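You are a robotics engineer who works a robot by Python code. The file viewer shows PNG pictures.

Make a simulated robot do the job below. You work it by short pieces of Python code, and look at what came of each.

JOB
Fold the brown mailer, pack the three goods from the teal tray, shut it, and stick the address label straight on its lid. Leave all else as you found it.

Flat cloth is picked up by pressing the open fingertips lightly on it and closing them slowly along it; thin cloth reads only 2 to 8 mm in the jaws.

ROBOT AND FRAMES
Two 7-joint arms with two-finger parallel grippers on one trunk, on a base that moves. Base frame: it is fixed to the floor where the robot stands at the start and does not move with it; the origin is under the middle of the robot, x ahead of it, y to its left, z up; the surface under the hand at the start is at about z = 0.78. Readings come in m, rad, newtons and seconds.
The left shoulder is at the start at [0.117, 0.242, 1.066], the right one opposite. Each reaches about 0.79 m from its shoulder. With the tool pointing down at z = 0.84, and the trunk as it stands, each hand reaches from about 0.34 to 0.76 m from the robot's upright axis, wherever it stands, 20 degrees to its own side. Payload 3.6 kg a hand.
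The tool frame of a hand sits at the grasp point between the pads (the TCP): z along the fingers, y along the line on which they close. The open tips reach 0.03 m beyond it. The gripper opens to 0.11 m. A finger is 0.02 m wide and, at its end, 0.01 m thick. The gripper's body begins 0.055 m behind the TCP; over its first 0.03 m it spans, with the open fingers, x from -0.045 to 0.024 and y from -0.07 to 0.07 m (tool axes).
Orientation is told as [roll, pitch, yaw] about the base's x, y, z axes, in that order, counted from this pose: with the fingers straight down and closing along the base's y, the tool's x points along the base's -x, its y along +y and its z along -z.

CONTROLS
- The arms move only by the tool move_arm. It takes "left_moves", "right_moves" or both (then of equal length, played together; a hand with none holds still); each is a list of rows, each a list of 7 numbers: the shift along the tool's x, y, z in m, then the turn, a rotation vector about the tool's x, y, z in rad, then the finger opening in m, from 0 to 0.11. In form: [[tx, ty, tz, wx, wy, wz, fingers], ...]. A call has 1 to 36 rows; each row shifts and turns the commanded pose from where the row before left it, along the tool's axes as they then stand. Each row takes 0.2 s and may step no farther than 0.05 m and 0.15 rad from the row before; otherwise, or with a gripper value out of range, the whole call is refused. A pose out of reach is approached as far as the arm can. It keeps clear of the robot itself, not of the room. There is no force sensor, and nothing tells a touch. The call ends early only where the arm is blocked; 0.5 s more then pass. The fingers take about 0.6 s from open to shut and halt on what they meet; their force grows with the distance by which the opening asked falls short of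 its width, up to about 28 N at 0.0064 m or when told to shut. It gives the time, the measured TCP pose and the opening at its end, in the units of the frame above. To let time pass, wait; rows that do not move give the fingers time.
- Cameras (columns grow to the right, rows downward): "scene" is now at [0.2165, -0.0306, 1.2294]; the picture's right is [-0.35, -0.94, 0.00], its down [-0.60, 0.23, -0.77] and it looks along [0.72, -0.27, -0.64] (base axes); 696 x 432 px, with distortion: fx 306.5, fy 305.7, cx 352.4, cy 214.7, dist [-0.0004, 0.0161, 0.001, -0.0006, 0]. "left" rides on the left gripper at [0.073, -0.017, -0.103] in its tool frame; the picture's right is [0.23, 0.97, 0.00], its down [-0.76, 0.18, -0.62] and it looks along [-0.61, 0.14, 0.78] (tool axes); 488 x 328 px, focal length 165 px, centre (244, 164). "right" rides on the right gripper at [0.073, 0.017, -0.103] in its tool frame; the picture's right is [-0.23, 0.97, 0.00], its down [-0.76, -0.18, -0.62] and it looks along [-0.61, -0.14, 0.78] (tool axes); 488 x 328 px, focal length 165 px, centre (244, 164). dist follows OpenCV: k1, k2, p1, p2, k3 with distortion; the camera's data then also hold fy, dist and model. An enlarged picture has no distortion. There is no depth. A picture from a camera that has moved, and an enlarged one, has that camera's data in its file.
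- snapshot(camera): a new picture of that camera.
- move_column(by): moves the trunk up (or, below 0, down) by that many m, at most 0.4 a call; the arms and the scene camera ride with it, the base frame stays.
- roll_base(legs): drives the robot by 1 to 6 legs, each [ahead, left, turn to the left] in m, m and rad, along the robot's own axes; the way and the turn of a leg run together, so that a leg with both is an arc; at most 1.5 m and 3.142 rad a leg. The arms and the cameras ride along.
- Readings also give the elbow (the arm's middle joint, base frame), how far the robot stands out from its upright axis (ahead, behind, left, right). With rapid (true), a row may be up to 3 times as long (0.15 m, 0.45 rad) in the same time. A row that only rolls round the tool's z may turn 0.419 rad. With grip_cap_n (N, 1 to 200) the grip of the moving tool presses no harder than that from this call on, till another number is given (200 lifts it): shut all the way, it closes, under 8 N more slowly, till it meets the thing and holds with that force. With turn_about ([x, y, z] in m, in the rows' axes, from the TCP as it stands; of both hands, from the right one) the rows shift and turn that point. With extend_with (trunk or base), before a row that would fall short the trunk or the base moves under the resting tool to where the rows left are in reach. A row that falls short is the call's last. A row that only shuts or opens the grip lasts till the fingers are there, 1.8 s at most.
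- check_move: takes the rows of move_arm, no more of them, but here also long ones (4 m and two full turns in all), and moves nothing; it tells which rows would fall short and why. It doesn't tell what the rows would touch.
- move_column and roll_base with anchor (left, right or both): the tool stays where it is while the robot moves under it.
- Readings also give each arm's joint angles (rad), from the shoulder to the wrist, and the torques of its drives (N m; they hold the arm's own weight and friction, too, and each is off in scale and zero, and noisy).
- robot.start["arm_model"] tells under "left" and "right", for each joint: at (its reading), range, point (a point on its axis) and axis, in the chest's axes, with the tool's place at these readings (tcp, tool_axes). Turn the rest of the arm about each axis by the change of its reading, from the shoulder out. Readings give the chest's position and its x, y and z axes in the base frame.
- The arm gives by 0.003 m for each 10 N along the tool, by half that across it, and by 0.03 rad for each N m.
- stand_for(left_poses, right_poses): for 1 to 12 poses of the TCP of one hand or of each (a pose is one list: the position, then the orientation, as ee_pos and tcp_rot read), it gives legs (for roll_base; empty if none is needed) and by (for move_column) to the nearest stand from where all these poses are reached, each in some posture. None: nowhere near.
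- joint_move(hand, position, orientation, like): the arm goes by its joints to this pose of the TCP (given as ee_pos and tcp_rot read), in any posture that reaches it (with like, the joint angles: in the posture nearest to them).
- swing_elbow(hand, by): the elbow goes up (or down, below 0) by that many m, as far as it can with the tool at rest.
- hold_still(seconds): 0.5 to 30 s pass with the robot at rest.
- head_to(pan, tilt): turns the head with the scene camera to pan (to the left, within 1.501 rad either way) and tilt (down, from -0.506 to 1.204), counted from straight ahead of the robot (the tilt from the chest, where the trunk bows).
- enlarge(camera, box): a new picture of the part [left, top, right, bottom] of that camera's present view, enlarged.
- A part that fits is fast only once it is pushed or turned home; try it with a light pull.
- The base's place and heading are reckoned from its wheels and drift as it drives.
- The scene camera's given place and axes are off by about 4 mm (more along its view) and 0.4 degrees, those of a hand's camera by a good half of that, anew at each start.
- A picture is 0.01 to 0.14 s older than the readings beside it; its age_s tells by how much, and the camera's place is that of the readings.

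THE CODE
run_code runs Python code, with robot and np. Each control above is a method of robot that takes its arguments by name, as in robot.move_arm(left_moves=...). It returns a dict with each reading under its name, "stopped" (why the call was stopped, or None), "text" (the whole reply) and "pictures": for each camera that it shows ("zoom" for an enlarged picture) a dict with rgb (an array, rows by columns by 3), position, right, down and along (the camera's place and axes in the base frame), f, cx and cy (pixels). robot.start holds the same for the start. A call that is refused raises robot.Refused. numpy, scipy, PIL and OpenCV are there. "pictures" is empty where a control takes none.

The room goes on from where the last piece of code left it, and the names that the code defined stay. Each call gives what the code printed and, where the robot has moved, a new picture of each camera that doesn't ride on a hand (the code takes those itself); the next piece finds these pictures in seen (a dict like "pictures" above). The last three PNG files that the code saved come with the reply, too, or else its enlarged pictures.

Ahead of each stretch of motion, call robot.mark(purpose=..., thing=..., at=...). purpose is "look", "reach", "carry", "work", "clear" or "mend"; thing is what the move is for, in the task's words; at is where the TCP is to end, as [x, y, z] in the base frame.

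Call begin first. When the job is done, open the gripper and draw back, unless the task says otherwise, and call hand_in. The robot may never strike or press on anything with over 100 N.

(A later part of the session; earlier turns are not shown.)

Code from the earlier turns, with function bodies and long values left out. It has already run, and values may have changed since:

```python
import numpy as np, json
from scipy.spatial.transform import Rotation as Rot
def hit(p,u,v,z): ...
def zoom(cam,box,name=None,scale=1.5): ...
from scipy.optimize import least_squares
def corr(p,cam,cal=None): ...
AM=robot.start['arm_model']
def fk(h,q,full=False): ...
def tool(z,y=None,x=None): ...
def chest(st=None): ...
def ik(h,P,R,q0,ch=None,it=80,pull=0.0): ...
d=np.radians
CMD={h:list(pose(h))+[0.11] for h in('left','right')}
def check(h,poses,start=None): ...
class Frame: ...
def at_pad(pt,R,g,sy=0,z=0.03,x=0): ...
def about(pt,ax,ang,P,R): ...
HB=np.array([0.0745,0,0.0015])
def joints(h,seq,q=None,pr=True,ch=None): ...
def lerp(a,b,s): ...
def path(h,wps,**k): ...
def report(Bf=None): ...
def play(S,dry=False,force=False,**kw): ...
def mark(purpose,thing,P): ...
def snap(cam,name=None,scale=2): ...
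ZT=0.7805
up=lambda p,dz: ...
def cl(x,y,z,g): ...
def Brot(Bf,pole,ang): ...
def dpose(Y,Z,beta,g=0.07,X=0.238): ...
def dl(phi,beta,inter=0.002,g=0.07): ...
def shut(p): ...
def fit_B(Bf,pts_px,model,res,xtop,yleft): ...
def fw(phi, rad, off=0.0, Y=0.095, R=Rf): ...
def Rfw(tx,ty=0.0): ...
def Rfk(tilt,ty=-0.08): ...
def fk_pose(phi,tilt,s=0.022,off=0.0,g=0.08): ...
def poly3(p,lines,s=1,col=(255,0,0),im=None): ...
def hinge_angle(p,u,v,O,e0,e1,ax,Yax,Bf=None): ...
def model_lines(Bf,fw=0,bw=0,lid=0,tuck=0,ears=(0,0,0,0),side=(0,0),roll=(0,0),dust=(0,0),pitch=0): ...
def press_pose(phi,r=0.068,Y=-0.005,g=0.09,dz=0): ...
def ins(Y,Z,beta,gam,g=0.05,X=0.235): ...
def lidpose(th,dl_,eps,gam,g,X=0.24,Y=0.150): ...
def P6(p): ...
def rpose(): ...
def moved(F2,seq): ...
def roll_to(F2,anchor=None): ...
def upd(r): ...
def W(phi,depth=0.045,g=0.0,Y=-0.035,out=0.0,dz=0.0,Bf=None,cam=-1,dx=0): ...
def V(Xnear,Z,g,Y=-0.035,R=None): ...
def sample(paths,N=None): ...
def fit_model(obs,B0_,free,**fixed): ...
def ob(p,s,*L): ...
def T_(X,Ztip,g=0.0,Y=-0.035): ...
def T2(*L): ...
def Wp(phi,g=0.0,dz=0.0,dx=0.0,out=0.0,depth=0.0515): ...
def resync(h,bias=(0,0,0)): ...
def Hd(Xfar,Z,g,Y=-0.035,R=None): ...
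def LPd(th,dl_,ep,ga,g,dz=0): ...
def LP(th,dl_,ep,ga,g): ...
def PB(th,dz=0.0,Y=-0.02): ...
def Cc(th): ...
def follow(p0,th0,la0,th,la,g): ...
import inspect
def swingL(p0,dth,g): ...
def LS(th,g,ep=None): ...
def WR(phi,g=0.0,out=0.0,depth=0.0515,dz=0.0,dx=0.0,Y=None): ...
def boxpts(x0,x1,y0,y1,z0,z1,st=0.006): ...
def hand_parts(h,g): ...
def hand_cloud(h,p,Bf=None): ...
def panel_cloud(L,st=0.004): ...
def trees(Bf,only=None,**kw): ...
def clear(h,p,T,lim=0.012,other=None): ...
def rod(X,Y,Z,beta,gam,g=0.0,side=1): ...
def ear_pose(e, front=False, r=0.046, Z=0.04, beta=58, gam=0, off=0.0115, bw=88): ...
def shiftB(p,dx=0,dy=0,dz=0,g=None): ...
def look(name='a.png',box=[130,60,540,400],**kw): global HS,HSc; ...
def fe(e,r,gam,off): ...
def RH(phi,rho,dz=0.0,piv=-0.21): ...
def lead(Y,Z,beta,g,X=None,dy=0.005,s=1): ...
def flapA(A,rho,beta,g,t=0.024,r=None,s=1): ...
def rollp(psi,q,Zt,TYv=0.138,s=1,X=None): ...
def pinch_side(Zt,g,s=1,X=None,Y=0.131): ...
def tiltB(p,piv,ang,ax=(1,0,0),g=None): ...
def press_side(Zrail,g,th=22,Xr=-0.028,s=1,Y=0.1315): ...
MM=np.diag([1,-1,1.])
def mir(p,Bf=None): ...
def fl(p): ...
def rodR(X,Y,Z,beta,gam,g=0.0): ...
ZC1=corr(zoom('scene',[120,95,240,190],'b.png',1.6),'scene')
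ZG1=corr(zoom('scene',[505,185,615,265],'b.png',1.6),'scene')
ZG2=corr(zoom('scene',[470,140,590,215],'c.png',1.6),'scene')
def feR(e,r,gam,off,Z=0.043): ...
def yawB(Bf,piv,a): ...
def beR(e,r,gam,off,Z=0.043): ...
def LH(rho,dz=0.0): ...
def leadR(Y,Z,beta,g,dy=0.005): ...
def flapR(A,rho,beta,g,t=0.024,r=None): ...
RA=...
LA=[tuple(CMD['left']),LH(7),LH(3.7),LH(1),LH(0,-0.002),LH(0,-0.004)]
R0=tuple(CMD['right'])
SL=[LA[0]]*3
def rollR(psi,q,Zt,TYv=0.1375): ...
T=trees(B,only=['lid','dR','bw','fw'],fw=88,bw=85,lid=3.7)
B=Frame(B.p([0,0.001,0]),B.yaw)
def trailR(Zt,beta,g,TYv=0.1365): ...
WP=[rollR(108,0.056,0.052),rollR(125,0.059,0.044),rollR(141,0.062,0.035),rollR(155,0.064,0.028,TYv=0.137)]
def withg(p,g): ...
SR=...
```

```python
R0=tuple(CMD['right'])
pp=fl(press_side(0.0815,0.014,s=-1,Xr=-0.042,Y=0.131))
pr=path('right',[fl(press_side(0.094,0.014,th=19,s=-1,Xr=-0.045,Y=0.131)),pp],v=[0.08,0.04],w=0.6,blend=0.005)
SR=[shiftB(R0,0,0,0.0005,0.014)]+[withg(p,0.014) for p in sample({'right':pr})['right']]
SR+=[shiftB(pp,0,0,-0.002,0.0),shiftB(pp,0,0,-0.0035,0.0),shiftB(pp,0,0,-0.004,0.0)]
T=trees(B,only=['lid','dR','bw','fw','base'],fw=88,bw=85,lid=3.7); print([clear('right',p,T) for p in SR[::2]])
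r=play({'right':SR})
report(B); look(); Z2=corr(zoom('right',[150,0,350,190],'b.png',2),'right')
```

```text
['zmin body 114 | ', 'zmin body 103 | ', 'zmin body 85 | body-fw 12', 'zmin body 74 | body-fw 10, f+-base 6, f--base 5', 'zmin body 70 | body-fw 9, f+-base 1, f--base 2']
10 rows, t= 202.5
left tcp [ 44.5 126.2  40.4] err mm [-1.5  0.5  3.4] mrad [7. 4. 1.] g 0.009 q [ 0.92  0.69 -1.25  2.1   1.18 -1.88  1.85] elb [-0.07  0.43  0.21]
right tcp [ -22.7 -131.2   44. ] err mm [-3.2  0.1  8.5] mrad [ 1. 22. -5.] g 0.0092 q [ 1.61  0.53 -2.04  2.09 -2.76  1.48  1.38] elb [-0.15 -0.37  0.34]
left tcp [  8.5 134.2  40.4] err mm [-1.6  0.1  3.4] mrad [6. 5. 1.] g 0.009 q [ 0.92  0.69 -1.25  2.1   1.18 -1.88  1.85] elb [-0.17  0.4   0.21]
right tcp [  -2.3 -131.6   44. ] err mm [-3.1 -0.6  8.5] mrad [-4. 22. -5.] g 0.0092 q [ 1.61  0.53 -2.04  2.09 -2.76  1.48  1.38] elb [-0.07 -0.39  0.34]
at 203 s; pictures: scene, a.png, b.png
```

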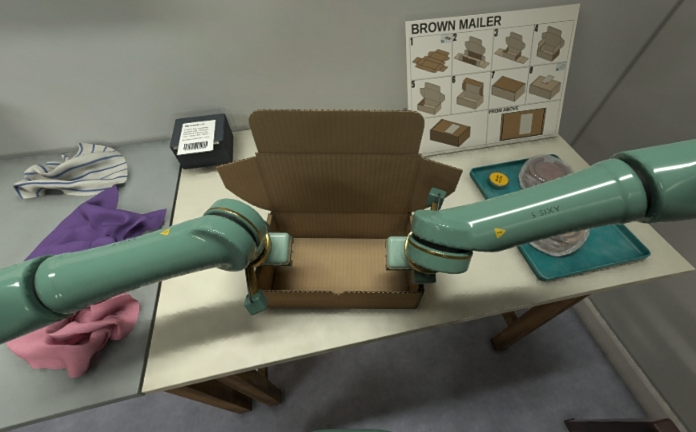

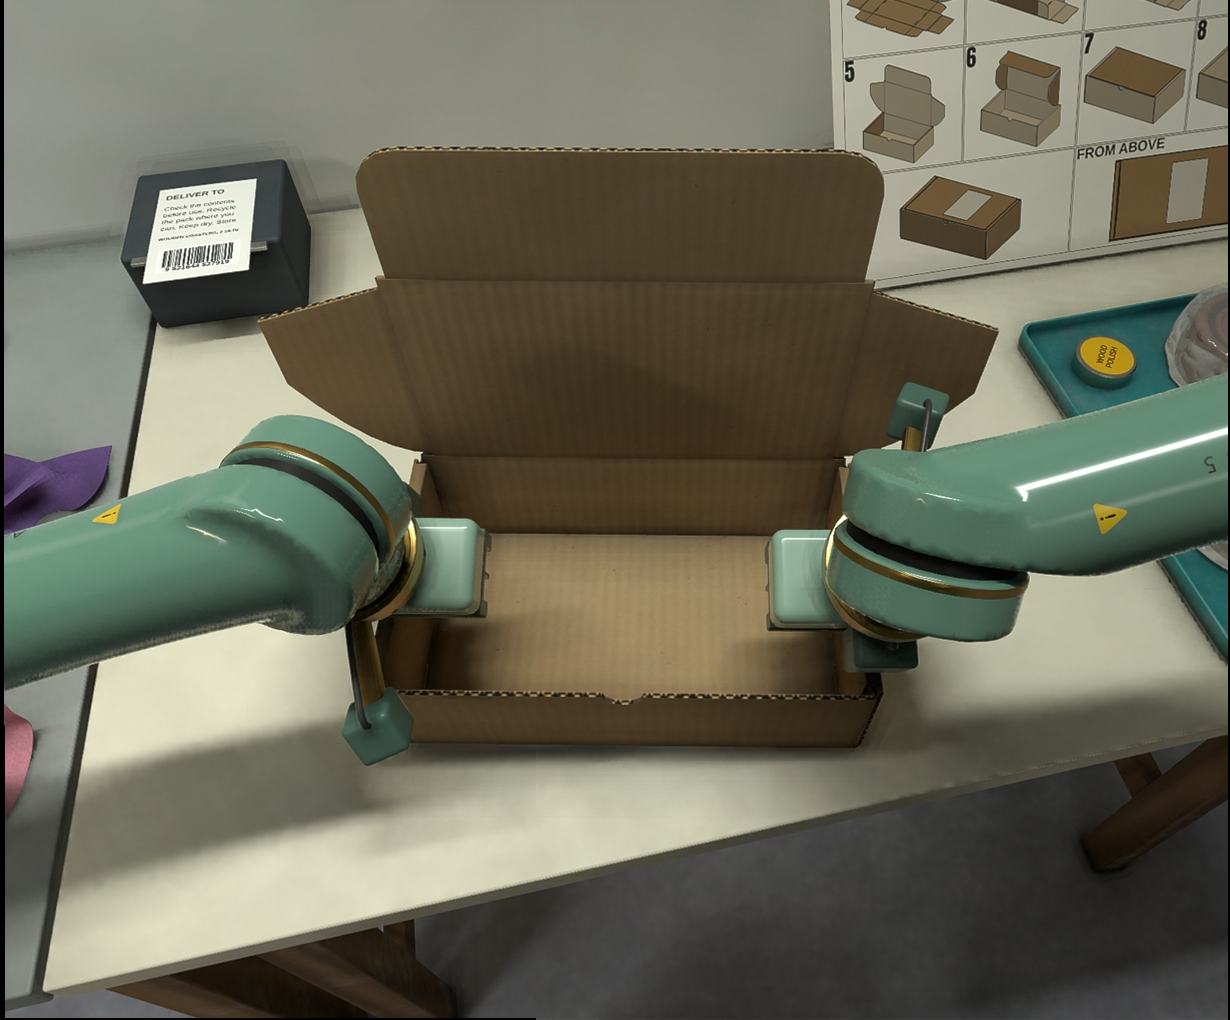

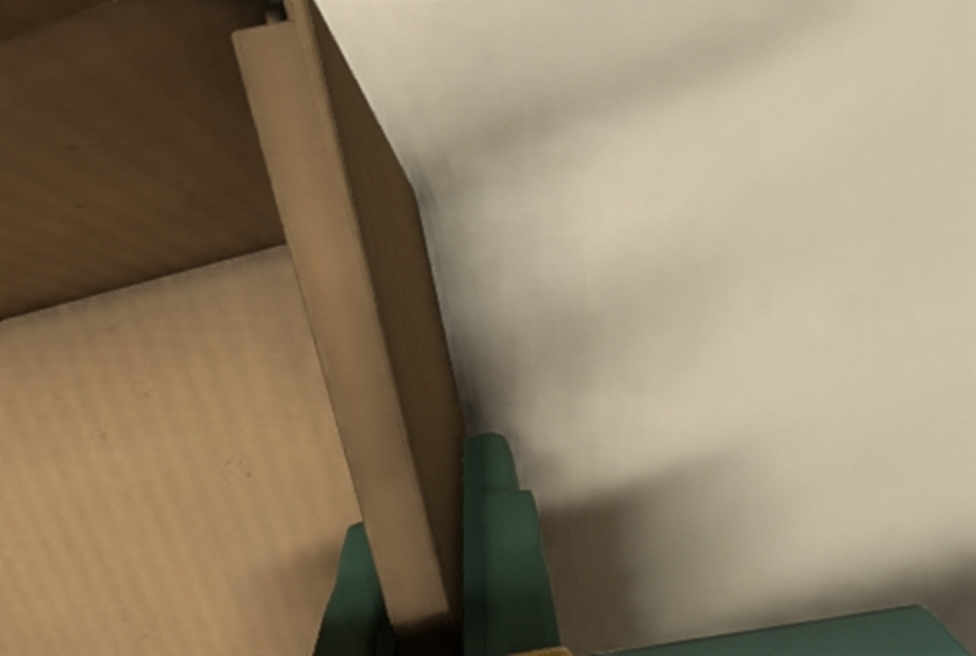

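```python
c1=T2((ZG1,1.6,553,340),(ZC1,1.6,528,308))
for n,a,b in (('rim end A',(503,185),(392,276)),('rim end B',(615,215),(451,212)),('rim end C',(512,435),(590,381)),('rim end D',(622,465),(648,322))):
    print(n,end=' '); T2((ZG1,1.6,*a),(ZC1,1.6,*b))
def uvs(s,*L): return [((u+.5)/s-.5,(v+.5)/s-.5) for u,v in L]
def fit_circle(p,s,L,Z):
    P=np.array([B.inv(hit(p,u,v,ZT+Z))[:2] for u,v in uvs(s,*L)])
    A=np.c_[2*P,np.ones(len(P))]; x=np.linalg.lstsq(A,(P**2).sum(1),rcond=None)[0]; r=np.sqrt(x[2]+x[0]**2+x[1]**2)
    print('Z',Z,'c',np.round(x[:2]*1000,1),'dia',round(2000*r,1),'res',np.round((np.linalg.norm(P-x[:2],axis=1)-r)*1000,1)); return x[:2],r
def cyl_lines(c,r,z0,z1):
    t=np.linspace(0,2*np.pi,61); return [np.array([B.p([c[0]+r*np.cos(a),c[1]+r*np.sin(a),z]) for a in t]) for z in (z0,z1)]
for Z in (0.05,0.055,0.06):
    fit_circle(ZG1,1.6,[(480,182),(400,205),(355,255),(660,235),(730,300),(770,400),(745,470),(690,500)],Z)
fit_circle(ZG1,1.6,[(245,390),(275,475),(345,545),(430,590),(520,615),(600,607),(680,575)],0.006)
fit_circle(ZG1,1.6,[(275,410),(310,480),(400,545),(500,582),(590,585),(660,565)],0.006)
fit_circle(ZG2,1.6,[(457,340),(468,420),(545,490),(640,540),(730,552),(815,535)],0.006)
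for Z in (0.055,0.06): fit_circle(ZG2,1.6,[(680,163),(600,180),(555,225),(830,200),(900,255),(933,330),(900,390)],Z)
for Z in (0.018,0.022,0.026): fit_circle(ZG2,1.6,[(180,335),(205,305),(260,299),(330,325),(366,380),(340,420),(280,428),(210,395)],Z)
fit_circle(ZG2,1.6,[(165,385),(185,430),(240,460),(300,460),(340,440)],0.003)
```

```text
[  71.7 -419.    58.2] [[-0.1, 0.1], [-0.1, -0.1]]
rim end A [ 118.4 -427.8   53.4] [[-2.7, 2.6], [-1.5, -2.8]]
rim end B [ 106.1 -446.4   59.2] [[-0.4, 0.4], [-0.2, -0.4]]
rim end C [  46.6 -400.1   57.1] [[-1.6, 1.4], [-0.8, -1.6]]
rim end D [  39.6 -421.5   56.6] [[-0.8, 0.7], [-0.3, -0.7]]
Z 0.05 c [  78.9 -427.9] dia 88.5 res [ 0.1 -0.7  0.2  1.  -0.2 -1.  -0.   0.7]
Z 0.055 c [  75.3 -423.8] dia 87.6 res [ 0.1 -0.7  0.2  0.9 -0.2 -1.  -0.   0.6]
Z 0.06 c [  71.7 -419.6] dia 86.7 res [ 0.1 -0.7  0.2  0.9 -0.2 -1.  -0.   0.6]
Z 0.006 c [  82.6 -430.8] dia 103.0 res [-0.8  0.8  0.6 -0.3 -0.1 -1.4  1. ]
Z 0.006 c [  87.4 -434.8] dia 98.2 res [-0.9  1.4 -0.1 -0.5 -0.7  0.8]
Z 0.006 c [ 226.6 -466.1] dia 98.8 res [-0.3  0.9 -1.1  0.5 -0.1  0.1]
Z 0.055 c [ 221.3 -461.2] dia 84.9 res [-0.7 -0.7  0.9  0.8  0.2 -0.4 -0.2]
Z 0.06 c [ 216.2 -456.7] dia 84.0 res [-0.7 -0.7  0.8  0.8  0.2 -0.4 -0.2]
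Z 0.018 c [ 229.7 -364.2] dia 45.5 res [ 0.1  0.4 -0.2 -0.1 -0.   0.1  0.4 -0.6]
Z 0.022 c [ 225.8 -361.5] dia 45.2 res [ 0.1  0.4 -0.2 -0.1 -0.   0.1  0.4 -0.6]
Z 0.026 c [ 222.  -358.9] dia 44.8 res [ 0.1  0.4 -0.2 -0.1 -0.   0.1  0.4 -0.6]
Z 0.003 c [ 230.3 -365.1] dia 44.6 res [-0.3  0.5  0.2 -0.9  0.5]
at 203 s; pictures: none, as the robot has not moved
```

```python
def flap_pinch(Bf,side,eps,dl,g,tau=20,cam_out=True,u=0.088,s=0.052,bw=85,back=0.0,off=0.0):
    """tip centre at (u,s) on a dust flap; eps flap fold, dl lid fold; side 1 left, -1 right"""
    z=-np.array([np.cos(d(tau)),np.sin(d(tau)),0]); x=np.array([-np.sin(d(tau)),np.cos(d(tau)),0])*(1 if cam_out else -1)
    R=tool(z,x=x); P=at_pad(np.array([0.155+u,0.124+s,0.0015+off])-back*z,R,0,0)
    P,R=about([0,0.124,0.0015],[1,0,0],d(eps),P,R); P,R=about([0.155,0,0.0015],[0,-1,0],d(dl),P,R); P,R=about(HB,[0,-1,0],d(bw),P,R)
    if side<0: P=MM@P; R=MM@R@MM
    return Bf.pose(P,R,g)
for dx,dy in ((0.0,0.0),(0.07,0.01),(0.11,0.02),(0.14,0.02)):
    Bf=Frame(B.p([dx,dy,0]),B.yaw); print('shift',dx,dy)
    for h,side,tau,co in (('left',1,15,True),('right',-1,30,False)):
        seq=[flap_pinch(Bf,side,e,dl,0.0,tau,co) for e,dl in ((0,4),(30,4),(60,4),(97,4),(97,20),(97,35),(97,50))]
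        pre=[up(tuple(CMD[h]),0.12),up(seq[0],0.05)]
        print(h,check(h,pre+seq)[:260])
        if dx==0.11: joints(h,pre+seq)
```

```text
shift 0.0 0.0
left every row is in reach
right right hand would fall short: row 8, 9 (row 8: joint 3, 5 at its end (1 is at the shoulder); short by 0.014 m and 0.105 rad; the last pose is in reach with the trunk moved by 0.05 m; with extend_with the robot looks for a place from which the rows are in reach)
shift 0.07 0.01
left every row is in reach
right right hand would fall short: row 8, 9 (row 8: joint 3, 5 at its end (1 is at the shoulder); short by 0.014 m and 0.105 rad; another posture of the arm reaches the last pose; with extend_with the robot looks for a place from which the rows are in reach)
shift 0.11 0.02
left every row is in reach
[ 1.23  0.72 -1.22  2.25  1.64 -2.15  2.09] 0.0 elbow [-0.031  0.425  0.275]
[ 1.55  0.46 -0.99  1.01  2.21 -2.25 -0.27] 0.0002 elbow [0.015 0.346 0.352]
[ 1.43  0.45 -0.92  1.03  2.07 -2.18 -0.34] 0.0001 elbow [0.01  0.345 0.318]
[ 1.33  0.59 -0.91  1.4   1.97 -2.08  0.31] 0.0002 elbow [-0.007  0.387  0.298]
[ 1.34  0.62 -1.01  1.62  1.87 -2.04  0.99] 0.0 elbow [-0.009  0.396  0.3  ]
[ 1.49  0.54 -1.24  1.64  1.85 -2.08  1.83] 0.0 elbow [0.008 0.366 0.329]
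[ 1.31  0.64 -1.21  1.98  1.46 -2.    1.96] 0.0 elbow [-0.015  0.401  0.289]
[ 1.11  0.7  -1.24  2.18  0.99 -1.93  2.03] 0.0 elbow [-0.043  0.421  0.247]
[ 0.93  0.72 -1.33  2.21  0.44 -1.79  2.08] 0.0 elbow [-0.075  0.434  0.211]
right right hand would fall short: row 8, 9 (row 8: joint 3, 5 at its end (1 is at the shoulder); short by 0.01 m and 0.07 rad; another posture of the arm reaches the last pose; with extend_with the robot looks for a place from which the rows are in reach)
[ 1.73  0.62 -1.78  2.24 -2.62  1.74  1.16] 0.0 elbow [-0.159 -0.392  0.382]
[ 1.56  0.47 -1.11  1.05 -2.05  1.9  -1.62] 0.0 elbow [-0.135 -0.358  0.35 ]
[ 1.46  0.47 -1.09  1.05 -2.07  1.81 -1.62] 0.0 elbow [-0.139 -0.356  0.322]
[ 1.34  0.65 -1.07  1.56 -2.22  1.57 -0.71] 0.0001 elbow [-0.182 -0.398  0.301]
[ 1.52  0.67 -1.38  1.82 -2.43  1.48  0.21] 0.0002 elbow [-0.176 -0.404  0.339]
[ 1.78  0.41 -1.71  1.77 -2.58  1.7   1.03] 0.0002 elbow [-0.121 -0.341  0.399]
[ 2.03  0.31 -2.16  2.02 -2.77  1.5   1.67] 0.0 elbow [-0.117 -0.313  0.461]
[ 2.24 -0.18 -2.55  2.1  -2.84  1.45  2.45] 0.036 elbow [-0.106 -0.168  0.515]
[ 2.13 -0.38 -2.55  2.05 -2.84  1.77  2.64] 0.1106 elbow [-0.099 -0.11   0.474]
shift 0.14 0.02
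left every row is in reach
right right hand would fall short: row 8, 9 (row 8: joint 3, 5 at its end (1 is at the shoulder); short by 0.009 m and 0.07 rad; another posture of the arm reaches the last pose; with extend_with the robot looks for a place from which the rows are in reach)
at 203 s; pictures: scene
```

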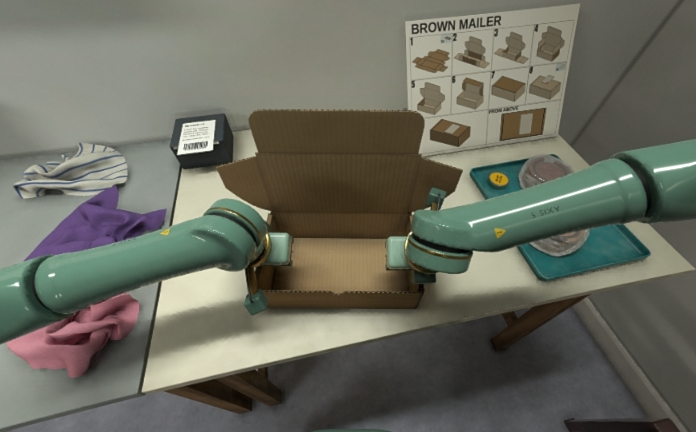

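```python
am=robot.start['arm_model']['right']; print(type(am), am.keys() if isinstance(am,dict) else len(am))
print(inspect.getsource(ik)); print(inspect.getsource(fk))
for dx,dy in ((0.0,0.0),(0.06,0.01)):
    Bf=Frame(B.p([dx,dy,0]),B.yaw)
    for tau in (12,20):
        seq=[flap_pinch(Bf,-1,e,dl,0.0,tau,False) for e,dl in ((0,4),(30,4),(60,4),(97,4),(97,20),(97,35),(97,42),(97,49))]
        pre=[up(tuple(CMD['right']),0.12),up(seq[0],0.05)]
        print(dx,tau,check('right',pre+seq)[:200])
        if dx==0:
            for p,(e,dl) in zip(seq,((0,4),(30,4),(60,4),(97,4),(97,20),(97,35),(97,42),(97,49))):
                print('  ',e,dl,clear('right',p,trees(Bf,only=['lid','tuck','fw','outR','inR'],fw=87,bw=85,lid=dl,side=(90,90),roll=(180,180))))
```

```text
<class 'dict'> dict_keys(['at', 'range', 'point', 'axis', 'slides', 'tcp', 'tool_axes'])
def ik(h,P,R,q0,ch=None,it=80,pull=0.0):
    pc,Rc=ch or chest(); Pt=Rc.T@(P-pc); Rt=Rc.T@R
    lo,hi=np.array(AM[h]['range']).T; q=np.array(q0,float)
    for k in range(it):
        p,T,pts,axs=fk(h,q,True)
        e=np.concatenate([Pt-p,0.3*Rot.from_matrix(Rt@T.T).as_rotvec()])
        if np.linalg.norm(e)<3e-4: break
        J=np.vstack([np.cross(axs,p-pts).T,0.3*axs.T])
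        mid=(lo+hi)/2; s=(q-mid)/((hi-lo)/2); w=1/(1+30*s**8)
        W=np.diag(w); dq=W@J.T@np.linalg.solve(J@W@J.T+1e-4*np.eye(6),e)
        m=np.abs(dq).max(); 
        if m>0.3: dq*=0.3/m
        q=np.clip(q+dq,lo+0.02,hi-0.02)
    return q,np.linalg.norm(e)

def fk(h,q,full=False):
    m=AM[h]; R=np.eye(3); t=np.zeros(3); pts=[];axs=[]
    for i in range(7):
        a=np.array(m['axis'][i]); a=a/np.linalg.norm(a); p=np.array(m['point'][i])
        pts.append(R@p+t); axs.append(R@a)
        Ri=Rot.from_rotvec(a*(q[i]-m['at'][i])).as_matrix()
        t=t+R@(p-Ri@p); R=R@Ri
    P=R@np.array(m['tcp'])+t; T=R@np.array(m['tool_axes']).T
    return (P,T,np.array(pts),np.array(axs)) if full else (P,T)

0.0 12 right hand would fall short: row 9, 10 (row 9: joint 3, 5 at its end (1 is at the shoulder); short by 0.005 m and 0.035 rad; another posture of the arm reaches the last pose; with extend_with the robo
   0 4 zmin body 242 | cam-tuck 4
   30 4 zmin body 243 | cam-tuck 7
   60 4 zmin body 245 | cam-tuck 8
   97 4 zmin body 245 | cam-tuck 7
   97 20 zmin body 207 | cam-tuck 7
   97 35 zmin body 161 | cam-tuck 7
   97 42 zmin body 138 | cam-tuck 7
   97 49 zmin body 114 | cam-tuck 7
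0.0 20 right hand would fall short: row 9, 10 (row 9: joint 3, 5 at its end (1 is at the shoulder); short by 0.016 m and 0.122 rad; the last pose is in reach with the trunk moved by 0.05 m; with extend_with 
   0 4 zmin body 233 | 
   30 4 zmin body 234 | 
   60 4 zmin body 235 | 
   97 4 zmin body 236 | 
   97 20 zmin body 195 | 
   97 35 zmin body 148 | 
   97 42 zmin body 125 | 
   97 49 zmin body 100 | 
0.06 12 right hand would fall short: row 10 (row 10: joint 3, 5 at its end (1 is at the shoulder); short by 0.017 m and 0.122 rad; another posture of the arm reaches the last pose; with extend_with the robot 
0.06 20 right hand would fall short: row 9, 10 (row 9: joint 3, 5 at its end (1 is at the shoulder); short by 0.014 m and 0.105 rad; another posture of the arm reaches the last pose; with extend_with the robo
at 203 s; pictures: scene
```

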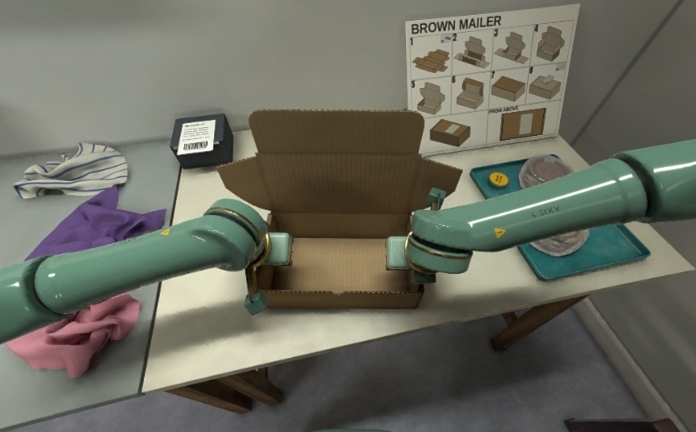

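```python
print(np.round(AM['right']['range'],2).tolist())
def ik_el(h,p,q0,zel,ch=None):
    pc,Rc=ch or chest(); Pt=Rc.T@(p[0]-pc); Rt=Rc.T@p[1]; lo,hi=np.array(AM[h]['range']).T
    def res(q):
        P,T_,pts,axs=fk(h,q,True)
        return np.concatenate([(Pt-P)*10,3*Rot.from_matrix(Rt@T_.T).as_rotvec(),[(Rc@pts[3]+pc)[2]-ZT-zel]])
    s=least_squares(res,np.clip(q0,lo+0.011,hi-0.011),bounds=(lo+0.01,hi-0.01),max_nfev=60)
    P,T_,pts,axs=fk(h,s.x,True)
    return s.x,np.linalg.norm(s.fun[:6])/10,B.inv(Rc@pts[3]+pc),B.inv(Rc@pts[5]+pc)
for dx in (0.0,0.07):
    Bf=Frame(B.p([dx,0,0]),B.yaw)
    for dl in (4,49):
        for zel in (0.3,0.24,0.18):
            q,e,el,wr=ik_el('right',flap_pinch(Bf,-1,97,dl,0,18,False),[1.0,0.7,-1.2,2.1,-2.3,1.8,1.8],zel)
            print(dx,dl,zel,np.round(q,2),round(e,4),np.round(el,2),np.round(wr,2))
print('shoulder',np.round(B.inv(chest()[1]@np.array(AM['right']['point'][1])+chest()[0]),3))
```

```text
[[-1.15, 2.97], [-0.4, 2.57], [-2.57, 2.57], [0.03, 2.51], [-2.86, 2.86], [-2.86, 2.86], [-3.0, 3.0]]
0.0 4 0.3 [ 1.46  0.52 -1.3   2.09 -2.85  2.29  0.74] 0.0002 [-0.07 -0.39  0.32] [-0.03 -0.11  0.38]
0.0 4 0.24 [ 1.46  0.52 -1.29  2.09 -2.85  2.29  0.74] 0.0008 [-0.08 -0.39  0.32] [-0.03 -0.11  0.38]
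0.0 4 0.18 [ 1.45  0.52 -1.29  2.09 -2.85  2.29  0.73] 0.0013 [-0.08 -0.39  0.32] [-0.03 -0.11  0.38]
0.0 49 0.3 [ 2.25 -0.39 -2.55  2.38 -2.85  1.75  2.63] 0.0383 [-0.1  -0.12  0.51] [-0.2  -0.08  0.24]
0.0 49 0.24 [ 2.25 -0.39 -2.55  2.38 -2.85  1.75  2.63] 0.0383 [-0.1  -0.12  0.51] [-0.2  -0.08  0.24]
0.0 49 0.18 [ 2.25 -0.39 -2.55  2.37 -2.85  1.75  2.62] 0.0384 [-0.1  -0.12  0.51] [-0.2  -0.08  0.24]
0.07 4 0.3 [ 1.45  0.45 -1.24  1.81 -2.85  2.2   0.57] 0.0001 [-0.07 -0.37  0.32] [ 0.04 -0.11  0.38]
0.07 4 0.24 [ 1.45  0.46 -1.24  1.81 -2.85  2.2   0.57] 0.0007 [-0.07 -0.37  0.32] [ 0.04 -0.11  0.38]
0.07 4 0.18 [ 1.45  0.46 -1.24  1.81 -2.85  2.2   0.56] 0.0012 [-0.07 -0.37  0.31] [ 0.04 -0.11  0.38]
0.07 49 0.3 [ 2.23 -0.26 -2.56  2.21 -2.85  1.63  2.46] 0.0451 [-0.08 -0.16  0.51] [-0.14 -0.07  0.24]
0.07 49 0.24 [ 2.23 -0.26 -2.56  2.21 -2.85  1.63  2.46] 0.0452 [-0.08 -0.16  0.51] [-0.14 -0.07  0.24]
0.07 49 0.18 [ 2.22 -0.27 -2.56  2.2  -2.85  1.64  2.46] 0.0452 [-0.08 -0.16  0.51] [-0.14 -0.07  0.24]
shoulder [-0.352 -0.26   0.388]
at 203 s; pictures: none, as the robot has not moved
```

```python
GN=B.p([0.082,-0.431,0]); GF=B.p([0.2265,-0.466,0]); GT=B.p([0.230,-0.3648,0])
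for Z in (0.015,0.02):
    print(Z,'left rim inner',[np.round(B.inv(hit(ZG2,u,v,ZT+Z))[:2],3).tolist() for u,v in uvs(1.6,(30,290),(120,450),(215,610))],'back rim',[np.round(B.inv(hit(ZG2,u,v,ZT+Z))[:2],3).tolist() for u,v in uvs(1.6,(40,268),(540,178))])
print('outer foot',[np.round(B.inv(hit(ZG2,u,v,ZT))[:2],3).tolist() for u,v in uvs(1.6,(3,335),(100,500),(210,680))])
print('sheet foot',[np.round(B.inv(hit(ZG2,u,v,ZT))[:2],3).tolist() for u,v in uvs(1.6,(0,92),(640,2))])
pS=corr(snap('scene'),'scene'); print('sheet ends',[np.round(B.inv(hit(pS,u,v,ZT))[:2],3).tolist() for u,v in ((410,158),(558,135))])
Zl=corr(zoom('scene',[160,105,245,175],'a.png',1.8),'scene')
```

```text
0.015 left rim inner [[0.258, -0.31], [0.202, -0.32], [0.151, -0.329]] back rim [[0.266, -0.315], [0.301, -0.458]]
0.02 left rim inner [[0.253, -0.308], [0.198, -0.317], [0.147, -0.326]] back rim [[0.261, -0.312], [0.296, -0.454]]
outer foot [[0.256, -0.308], [0.199, -0.319], [0.142, -0.331]]
sheet foot [[0.352, -0.329], [0.393, -0.525]]
sheet ends [[0.32, -0.169], [0.415, -0.586]]
at 203 s; pictures: a.png
```

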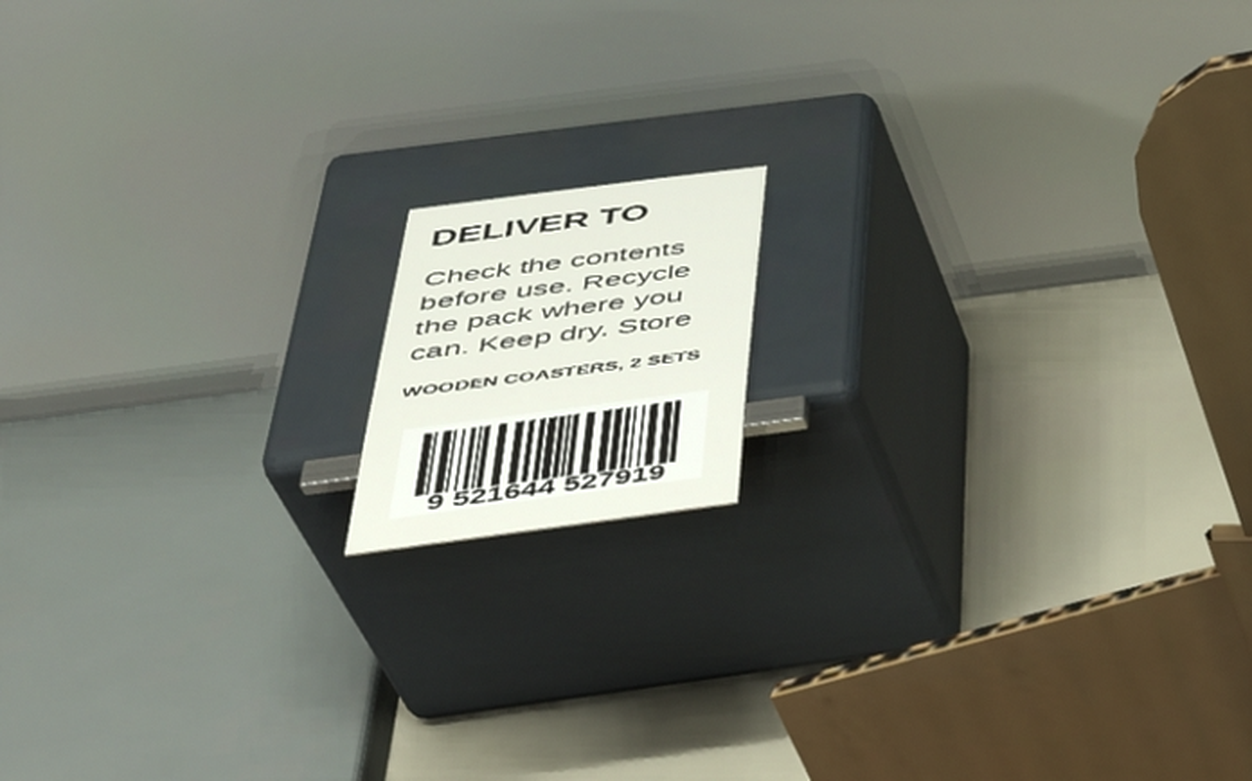

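```python
L0=tuple(CMD['left']); R0=tuple(CMD['right'])
L1=shiftB(L0,0,0,0.0045); R1=shiftB(R0,-0.002,0,0.0085); R1=(R1[0],Rot.from_rotvec(B.R@np.array([0,0.012,0])).as_matrix()@R1[1],0.0)
DX,DY=0.09,0.02
us=[(0,0.0),(0.04,0.002),(0.25,0.004),(0.55,0.004),(0.82,0.004),(0.97,0.002),(1,0.0)]
SL=[shiftB(L1,DX*u,DY*u,z) for u,z in us]; SR=[shiftB(R1,DX*u,DY*u,z) for u,z in us]
mark('carry','brown mailer',SR[-1][0])
r=play({'left':SL,'right':SR})
Bprev=B; B=Frame(B.p([DX,DY,0]),B.yaw)
report(B); look(fw=88,bw=85,lid=3.7,ears=(90,90,90,90),side=(90,90),roll=(180,180))
```

```text
7 rows, t= 204.7
left tcp [137.3 127.7  41.5] err mm [-0.8  1.5  0. ] mrad [ 6. -4.  1.] g 0.009 q [ 1.01  0.63 -1.17  1.79  1.19 -1.71  1.55] elb [-0.05  0.41  0.22]
right tcp [  71.3 -130.    44.6] err mm [0.5 0.5 0.6] mrad [-1. 12. -0.] g 0.0091 q [ 1.6   0.43 -1.95  1.74 -2.54  1.34  1.16] elb [-0.12 -0.35  0.34]
left tcp [  9.  135.4  41.5] err mm [-1.1  1.3  0. ] mrad [ 6. -3.  1.] g 0.009 q [ 1.01  0.63 -1.17  1.79  1.19 -1.71  1.55] elb [-0.23  0.37  0.22]
right tcp [  -0.8 -130.4   44.6] err mm [0.4 0.6 0.6] mrad [-4. 11. -0.] g 0.0091 q [ 1.6   0.43 -1.95  1.74 -2.54  1.34  1.16] elb [-0.15 -0.38  0.34]
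at 205 s; pictures: scene, a.png
```

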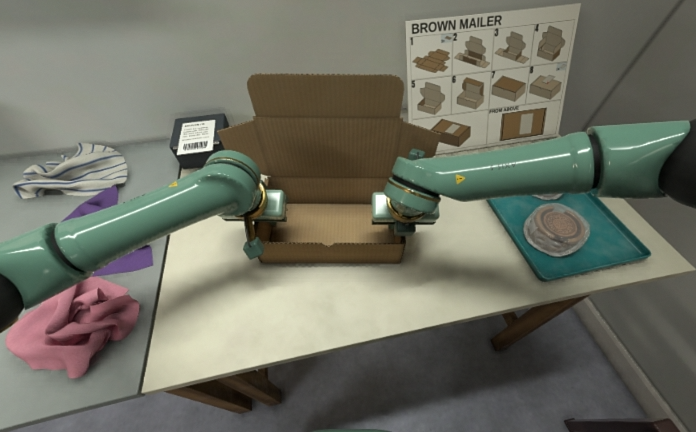

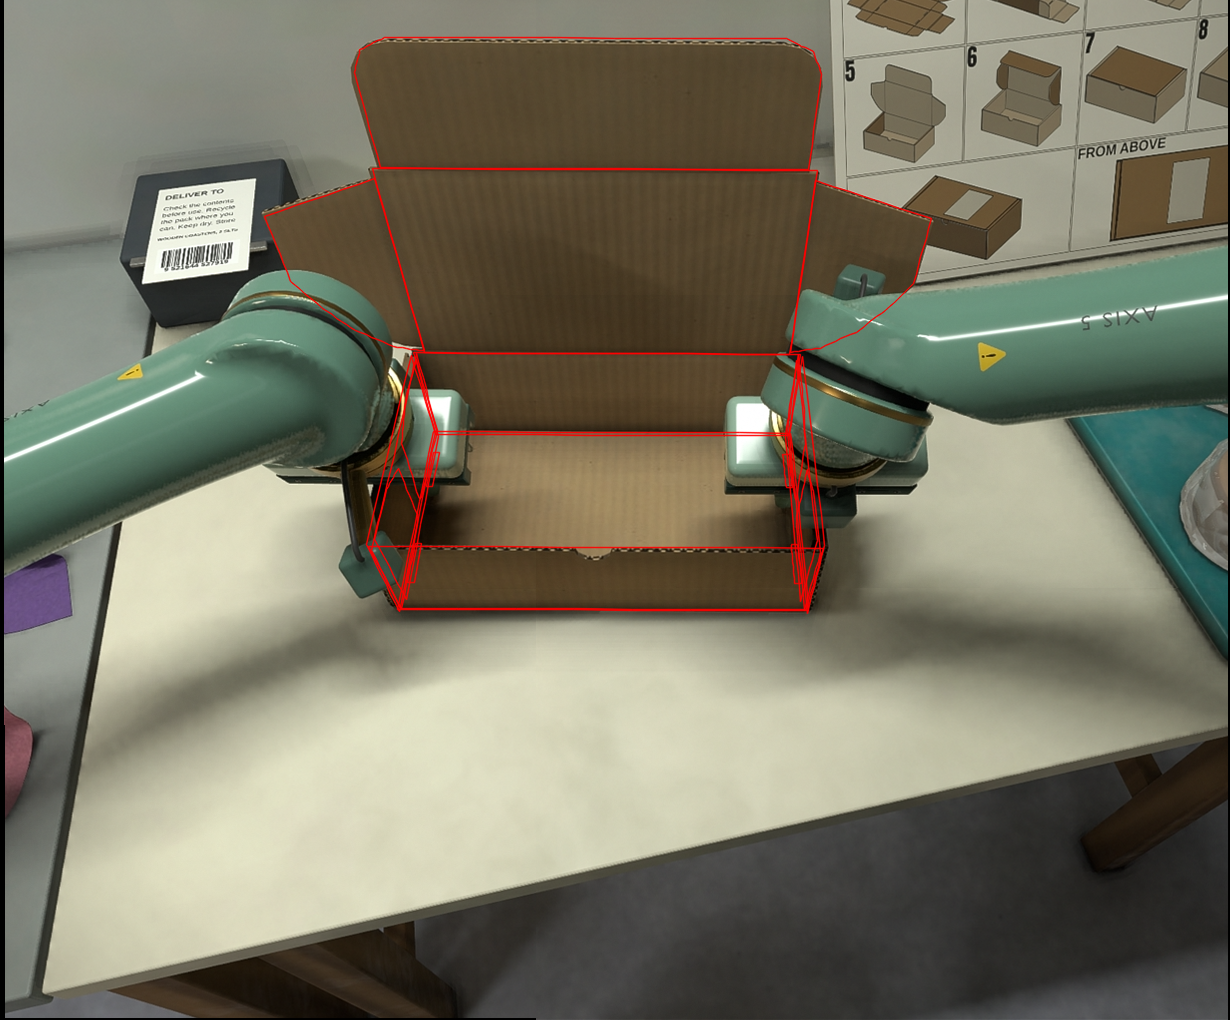

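```python
def down(Pw,Ztip,camdeg,g,lean=(0,0)):
    """tool down over floor point Pw; camdeg: where the camera stands, degrees from the box's +X toward +Y"""
    R=B.R@tool([lean[0],lean[1],-1],x=[np.cos(d(camdeg)),np.sin(d(camdeg)),0])
    tip=np.array([Pw[0],Pw[1],ZT+Ztip]); return (tip-R[:,2]*0.03,R,g)
def back(p,t,g=None): return (p[0]-p[1][:,2]*t,p[1],p[2] if g is None else g)
L0=tuple(CMD['left']); R0=tuple(CMD['right'])
Lw=down(B.p([-0.03,0.245,0]),0.17,150,0.03,lean=(0.1,-0.2))
pl=path('left',[back(withg(L0,0.024),0.095),Lw],v=[0.16,0.16],w=0.6,blend=0.02)
Rh=down(GT,0.085,35,0.062)
pr=path('right',[back(withg(R0,0.024),0.095),down(B.p([-0.02,-0.27,0]),0.125,15,0.045,lean=(0.15,0)),Rh],v=[0.16,0.22,0.22],w=0.6,blend=[0.02,0.05])
SR=sample({'right':pr})['right']; SL=sample({'left':pl})['left']
fixg=lambda S,g,n:[withg(p,max(p[2],g)) if i<n else p for i,p in enumerate(S)]
SR=[back(R0,0.0005,0.024)]+fixg(SR,0.024,6); SL=[back(L0,0.0005,0.024)]+fixg(SL,0.024,6)
SL=SL+[SL[-1]]*(len(SR)-len(SL))
T=trees(B,fw=88,bw=85,lid=3.7,ears=(90,90,90,90),side=(90,90),roll=(180,180))
for a,b in zip(SL,SR): print(clear('left',a,T),' || ',np.round(B.inv(b[0]+b[1][:,2]*0.03),3),clear('right',b,T))
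print(check('right',SR+[down(GT,0.008,35,0.06),down(GF,0.1,135,0.11),down(GF,0.018,135,0.11)]))
```

```text
zmin body 84 | body-eFL 5, body-outL 2, body-inL 3, f--base 8, f--eFL 9, f--eBL 9, f--outL 11, f--inL 7  ||  [ 0.01  -0.131  0.017] zmin body 79 | body-fw 11, body-eFR 3, body-outR 1, body-inR 1, f+-outR 10, f--base 10, f--inR 10
zmin body 95 | body-outL 11, body-inL 11, f--eFL 9, f--eBL 9, f--outL 11, f--inL 7  ||  [ 0.005 -0.131  0.027] zmin body 90 | body-fw 12, body-eFR 11, body-outR 6, body-inR 6, f+-outR 10, f--inR 10
zmin body 123 | f--eFL 9, f--eBL 9, f--outL 11, f--inL 7  ||  [-0.006 -0.131  0.056] zmin body 118 | f+-outR 10, f--inR 10
zmin body 152 | f--eFL 12, f--outL 11, f--inL 7  ||  [-0.017 -0.131  0.085] zmin body 147 | f+-outR 10, f--inR 10
zmin body 179 |   ||  [-0.024 -0.153  0.108] zmin body 172 | 
zmin body 194 |   ||  [-0.023 -0.195  0.114] zmin body 182 | 
zmin body 209 |   ||  [-0.02  -0.238  0.12 ] zmin body 192 | 
zmin body 222 |   ||  [-0.003 -0.276  0.12 ] zmin body 195 | 
zmin body 235 |   ||  [ 0.027 -0.304  0.113] zmin body 191 | 
zmin body 240 |   ||  [ 0.061 -0.328  0.105] zmin body 185 | 
zmin body 240 |   ||  [ 0.094 -0.352  0.096] zmin body 178 | 
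zmin body 240 |   ||  [ 0.127 -0.375  0.088] zmin body 172 | 
zmin body 240 |   ||  [ 0.14  -0.385  0.085] zmin body 170 | 
right hand would fall short: row 14, 15, 16 (row 14: the arm is stretched; short by 0.02 m and 0.0 rad; the last pose is in reach with the trunk moved by -0.15 m; with extend_with the robot looks for a place from which the rows are in reach)
at 205 s; pictures: scene
```

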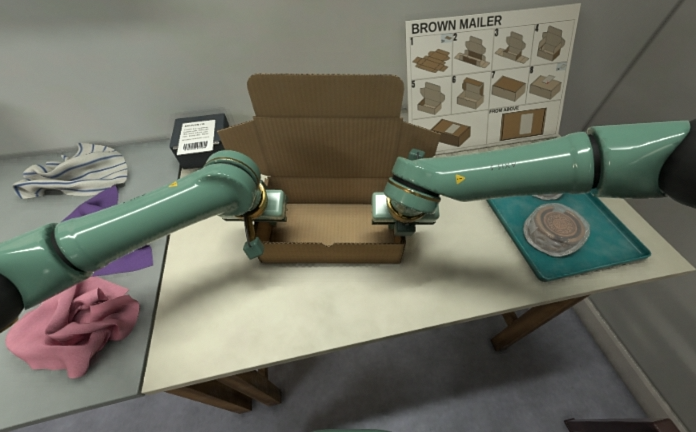

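```python
def grasp(Pw,Z,camdeg,g,lean=15,zt=0.03):
    """the tool point (0,0,zt) at height Z over Pw; the tool leans so that the tips point to the camera's side"""
    c=np.array([np.cos(d(camdeg)),np.sin(d(camdeg)),0])
    R=B.R@tool(c*np.sin(d(lean))+np.array([0,0,-np.cos(d(lean))]),x=c)
    pt=np.array([Pw[0],Pw[1],ZT+Z]); return (pt-R[:,2]*zt,R,g)
Gt=grasp(GT,0.0145,35,0.06,zt=0.025); Rh=back(Gt,0.07,0.062)
pr=path('right',[back(withg(R0,0.024),0.095),grasp(B.p([-0.02,-0.27,0]),0.12,15,0.045),Rh],v=[0.16,0.22,0.22],w=0.6,blend=[0.02,0.05])
SR=sample({'right':pr})['right']; SL=sample({'left':pl})['left']
SR=[back(R0,0.0005,0.024)]+fixg(SR,0.024,6); SL=[back(L0,0.0005,0.024)]+fixg(SL,0.024,6)
SL=SL+[SL[-1]]*(len(SR)-len(SL))
Gf=grasp(GF,0.028,-20,0.11,zt=0.015); Gn=grasp(GN,0.028,-20,0.11,zt=0.015)
Pt=grasp(B.p([-0.043,0,0]),0.0145,0,0.06,zt=0.025); Pl=grasp(B.p([0.012,0.056,0]),0.028,45,0.11,zt=0.015); Pr=grasp(B.p([0.012,-0.056,0]),0.028,-45,0.11,zt=0.015)
print(check('right',[SR[4],Rh,Gt,up(Gt,0.1),up(Pt,0.1),Pt,up(Pt,0.1),up(Gf,0.08),Gf,up(Gf,0.1),up(Pl,0.1),Pl,up(Pl,0.1),up(Gn,0.08),Gn,up(Gn,0.1),up(Pr,0.1),Pr]))
for p in (Pt,Pl,Pr,up(Pl,0.05),up(Pr,0.05),up(Pl,0.1)): print(clear('right',p,T))
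mark('reach','wood polish tin',Gt[0])
r=play({'left':SL,'right':SR})
report(B); look(box=[220,60,480,280]); pR=snap('right','r.png')
```

```text
right hand would fall short: row 13 (row 13: the arm would meet the other arm; short by 0.036 m and 0.0 rad; another posture of the arm reaches the last pose; with extend_with the robot looks for a place from which the rows are in reach)
zmin body 80 | body-fw 6, f+-base 4, f+-fw 5, f--base 4, f--fw 5
zmin body 84 | body-fw 2, cam-lid 1, f+-base 8, f+-bw 7, f--base 8
zmin body 84 | body-fw 3, f+-base 8, f--base 8, f--bw 7
zmin body 134 | cam-lid 2, cam-tuck 4, f+-bw 11
zmin body 134 | f--bw 11
zmin body 184 | cam-tuck 1
13 rows, t= 208.5
left tcp [118.5 248.1 199.2] err mm [-2.4 -1.3 -0.1] mrad [ 0. -8.  7.] g 0.0301 q [ 1.23  1.03 -0.94  1.92  2.1  -1.97  0.92] elb [-0.07  0.5   0.32]
right tcp [ 131.2 -417.6  104.3] err mm [-0.8  0.4 -2. ] mrad [-1. -5.  2.] g 0.0619 q [ 1.7   0.77 -1.89  1.07 -1.65  1.19 -0.7 ] elb [-0.19 -0.43  0.37]
left tcp [-35.  249.1 199.2] err mm [-2.1 -1.8 -0.1] mrad [ 2. -8.  7.] g 0.0301 q [ 1.23  1.03 -0.94  1.92  2.1  -1.97  0.92] elb [-0.28  0.46  0.32]
right tcp [ 119.  -398.7  104.3] err mm [-0.9  0.2 -2. ] mrad [ 0. -5.  2.] g 0.0619 q [ 1.7   0.77 -1.89  1.07 -1.65  1.19 -0.7 ] elb [-0.2  -0.48  0.37]
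at 208 s; pictures: scene, a.png, r.png
```

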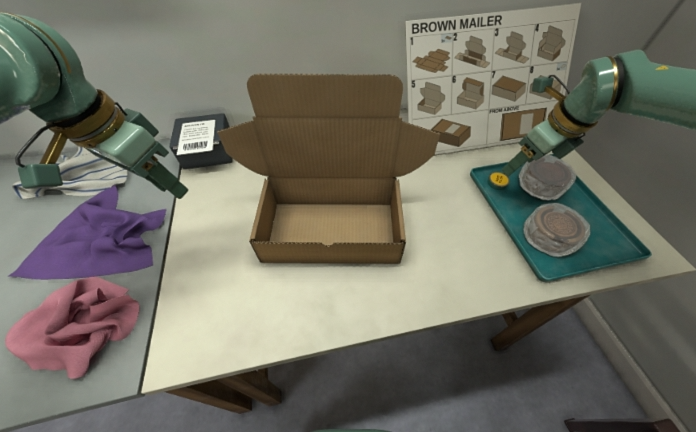

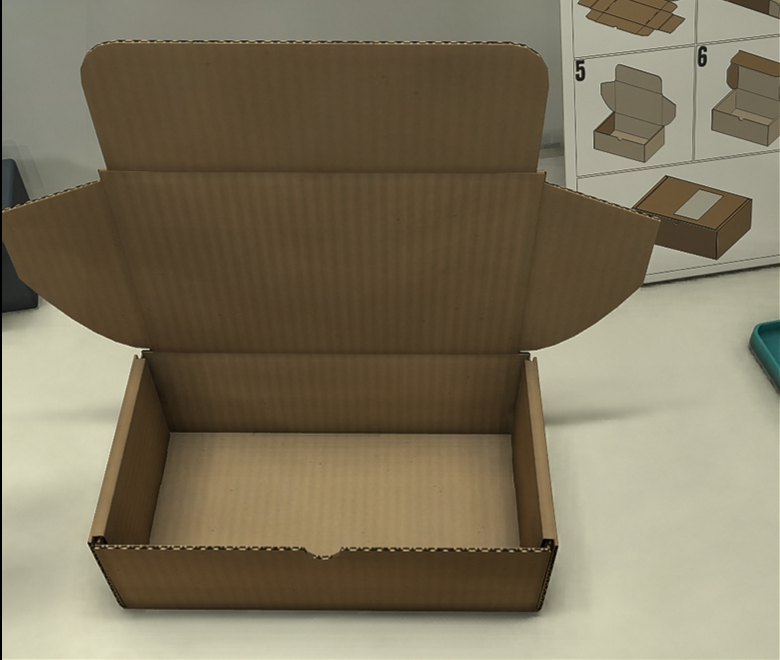

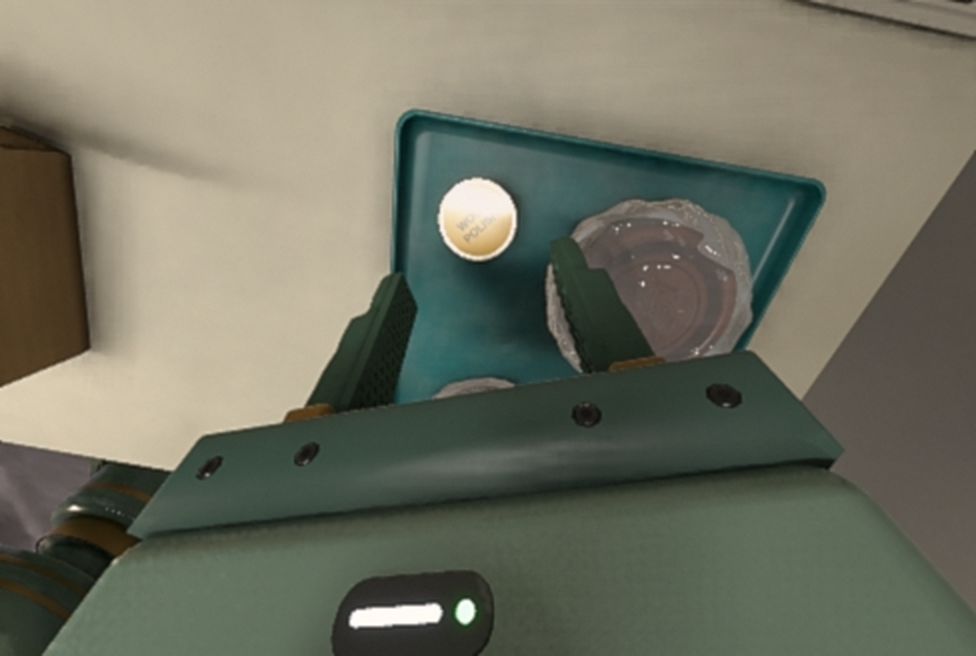

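```python
Zr=corr(zoom('right',[200,70,400,200],'r.png',2.2),'right')
Za=corr(zoom('scene',[245,175,330,250],'a.png',1.7),'scene'); Zb=corr(zoom('scene',[350,175,430,250],'b.png',1.7),'scene')
```

```text
at 208 s; pictures: r.png, a.png, b.png
```

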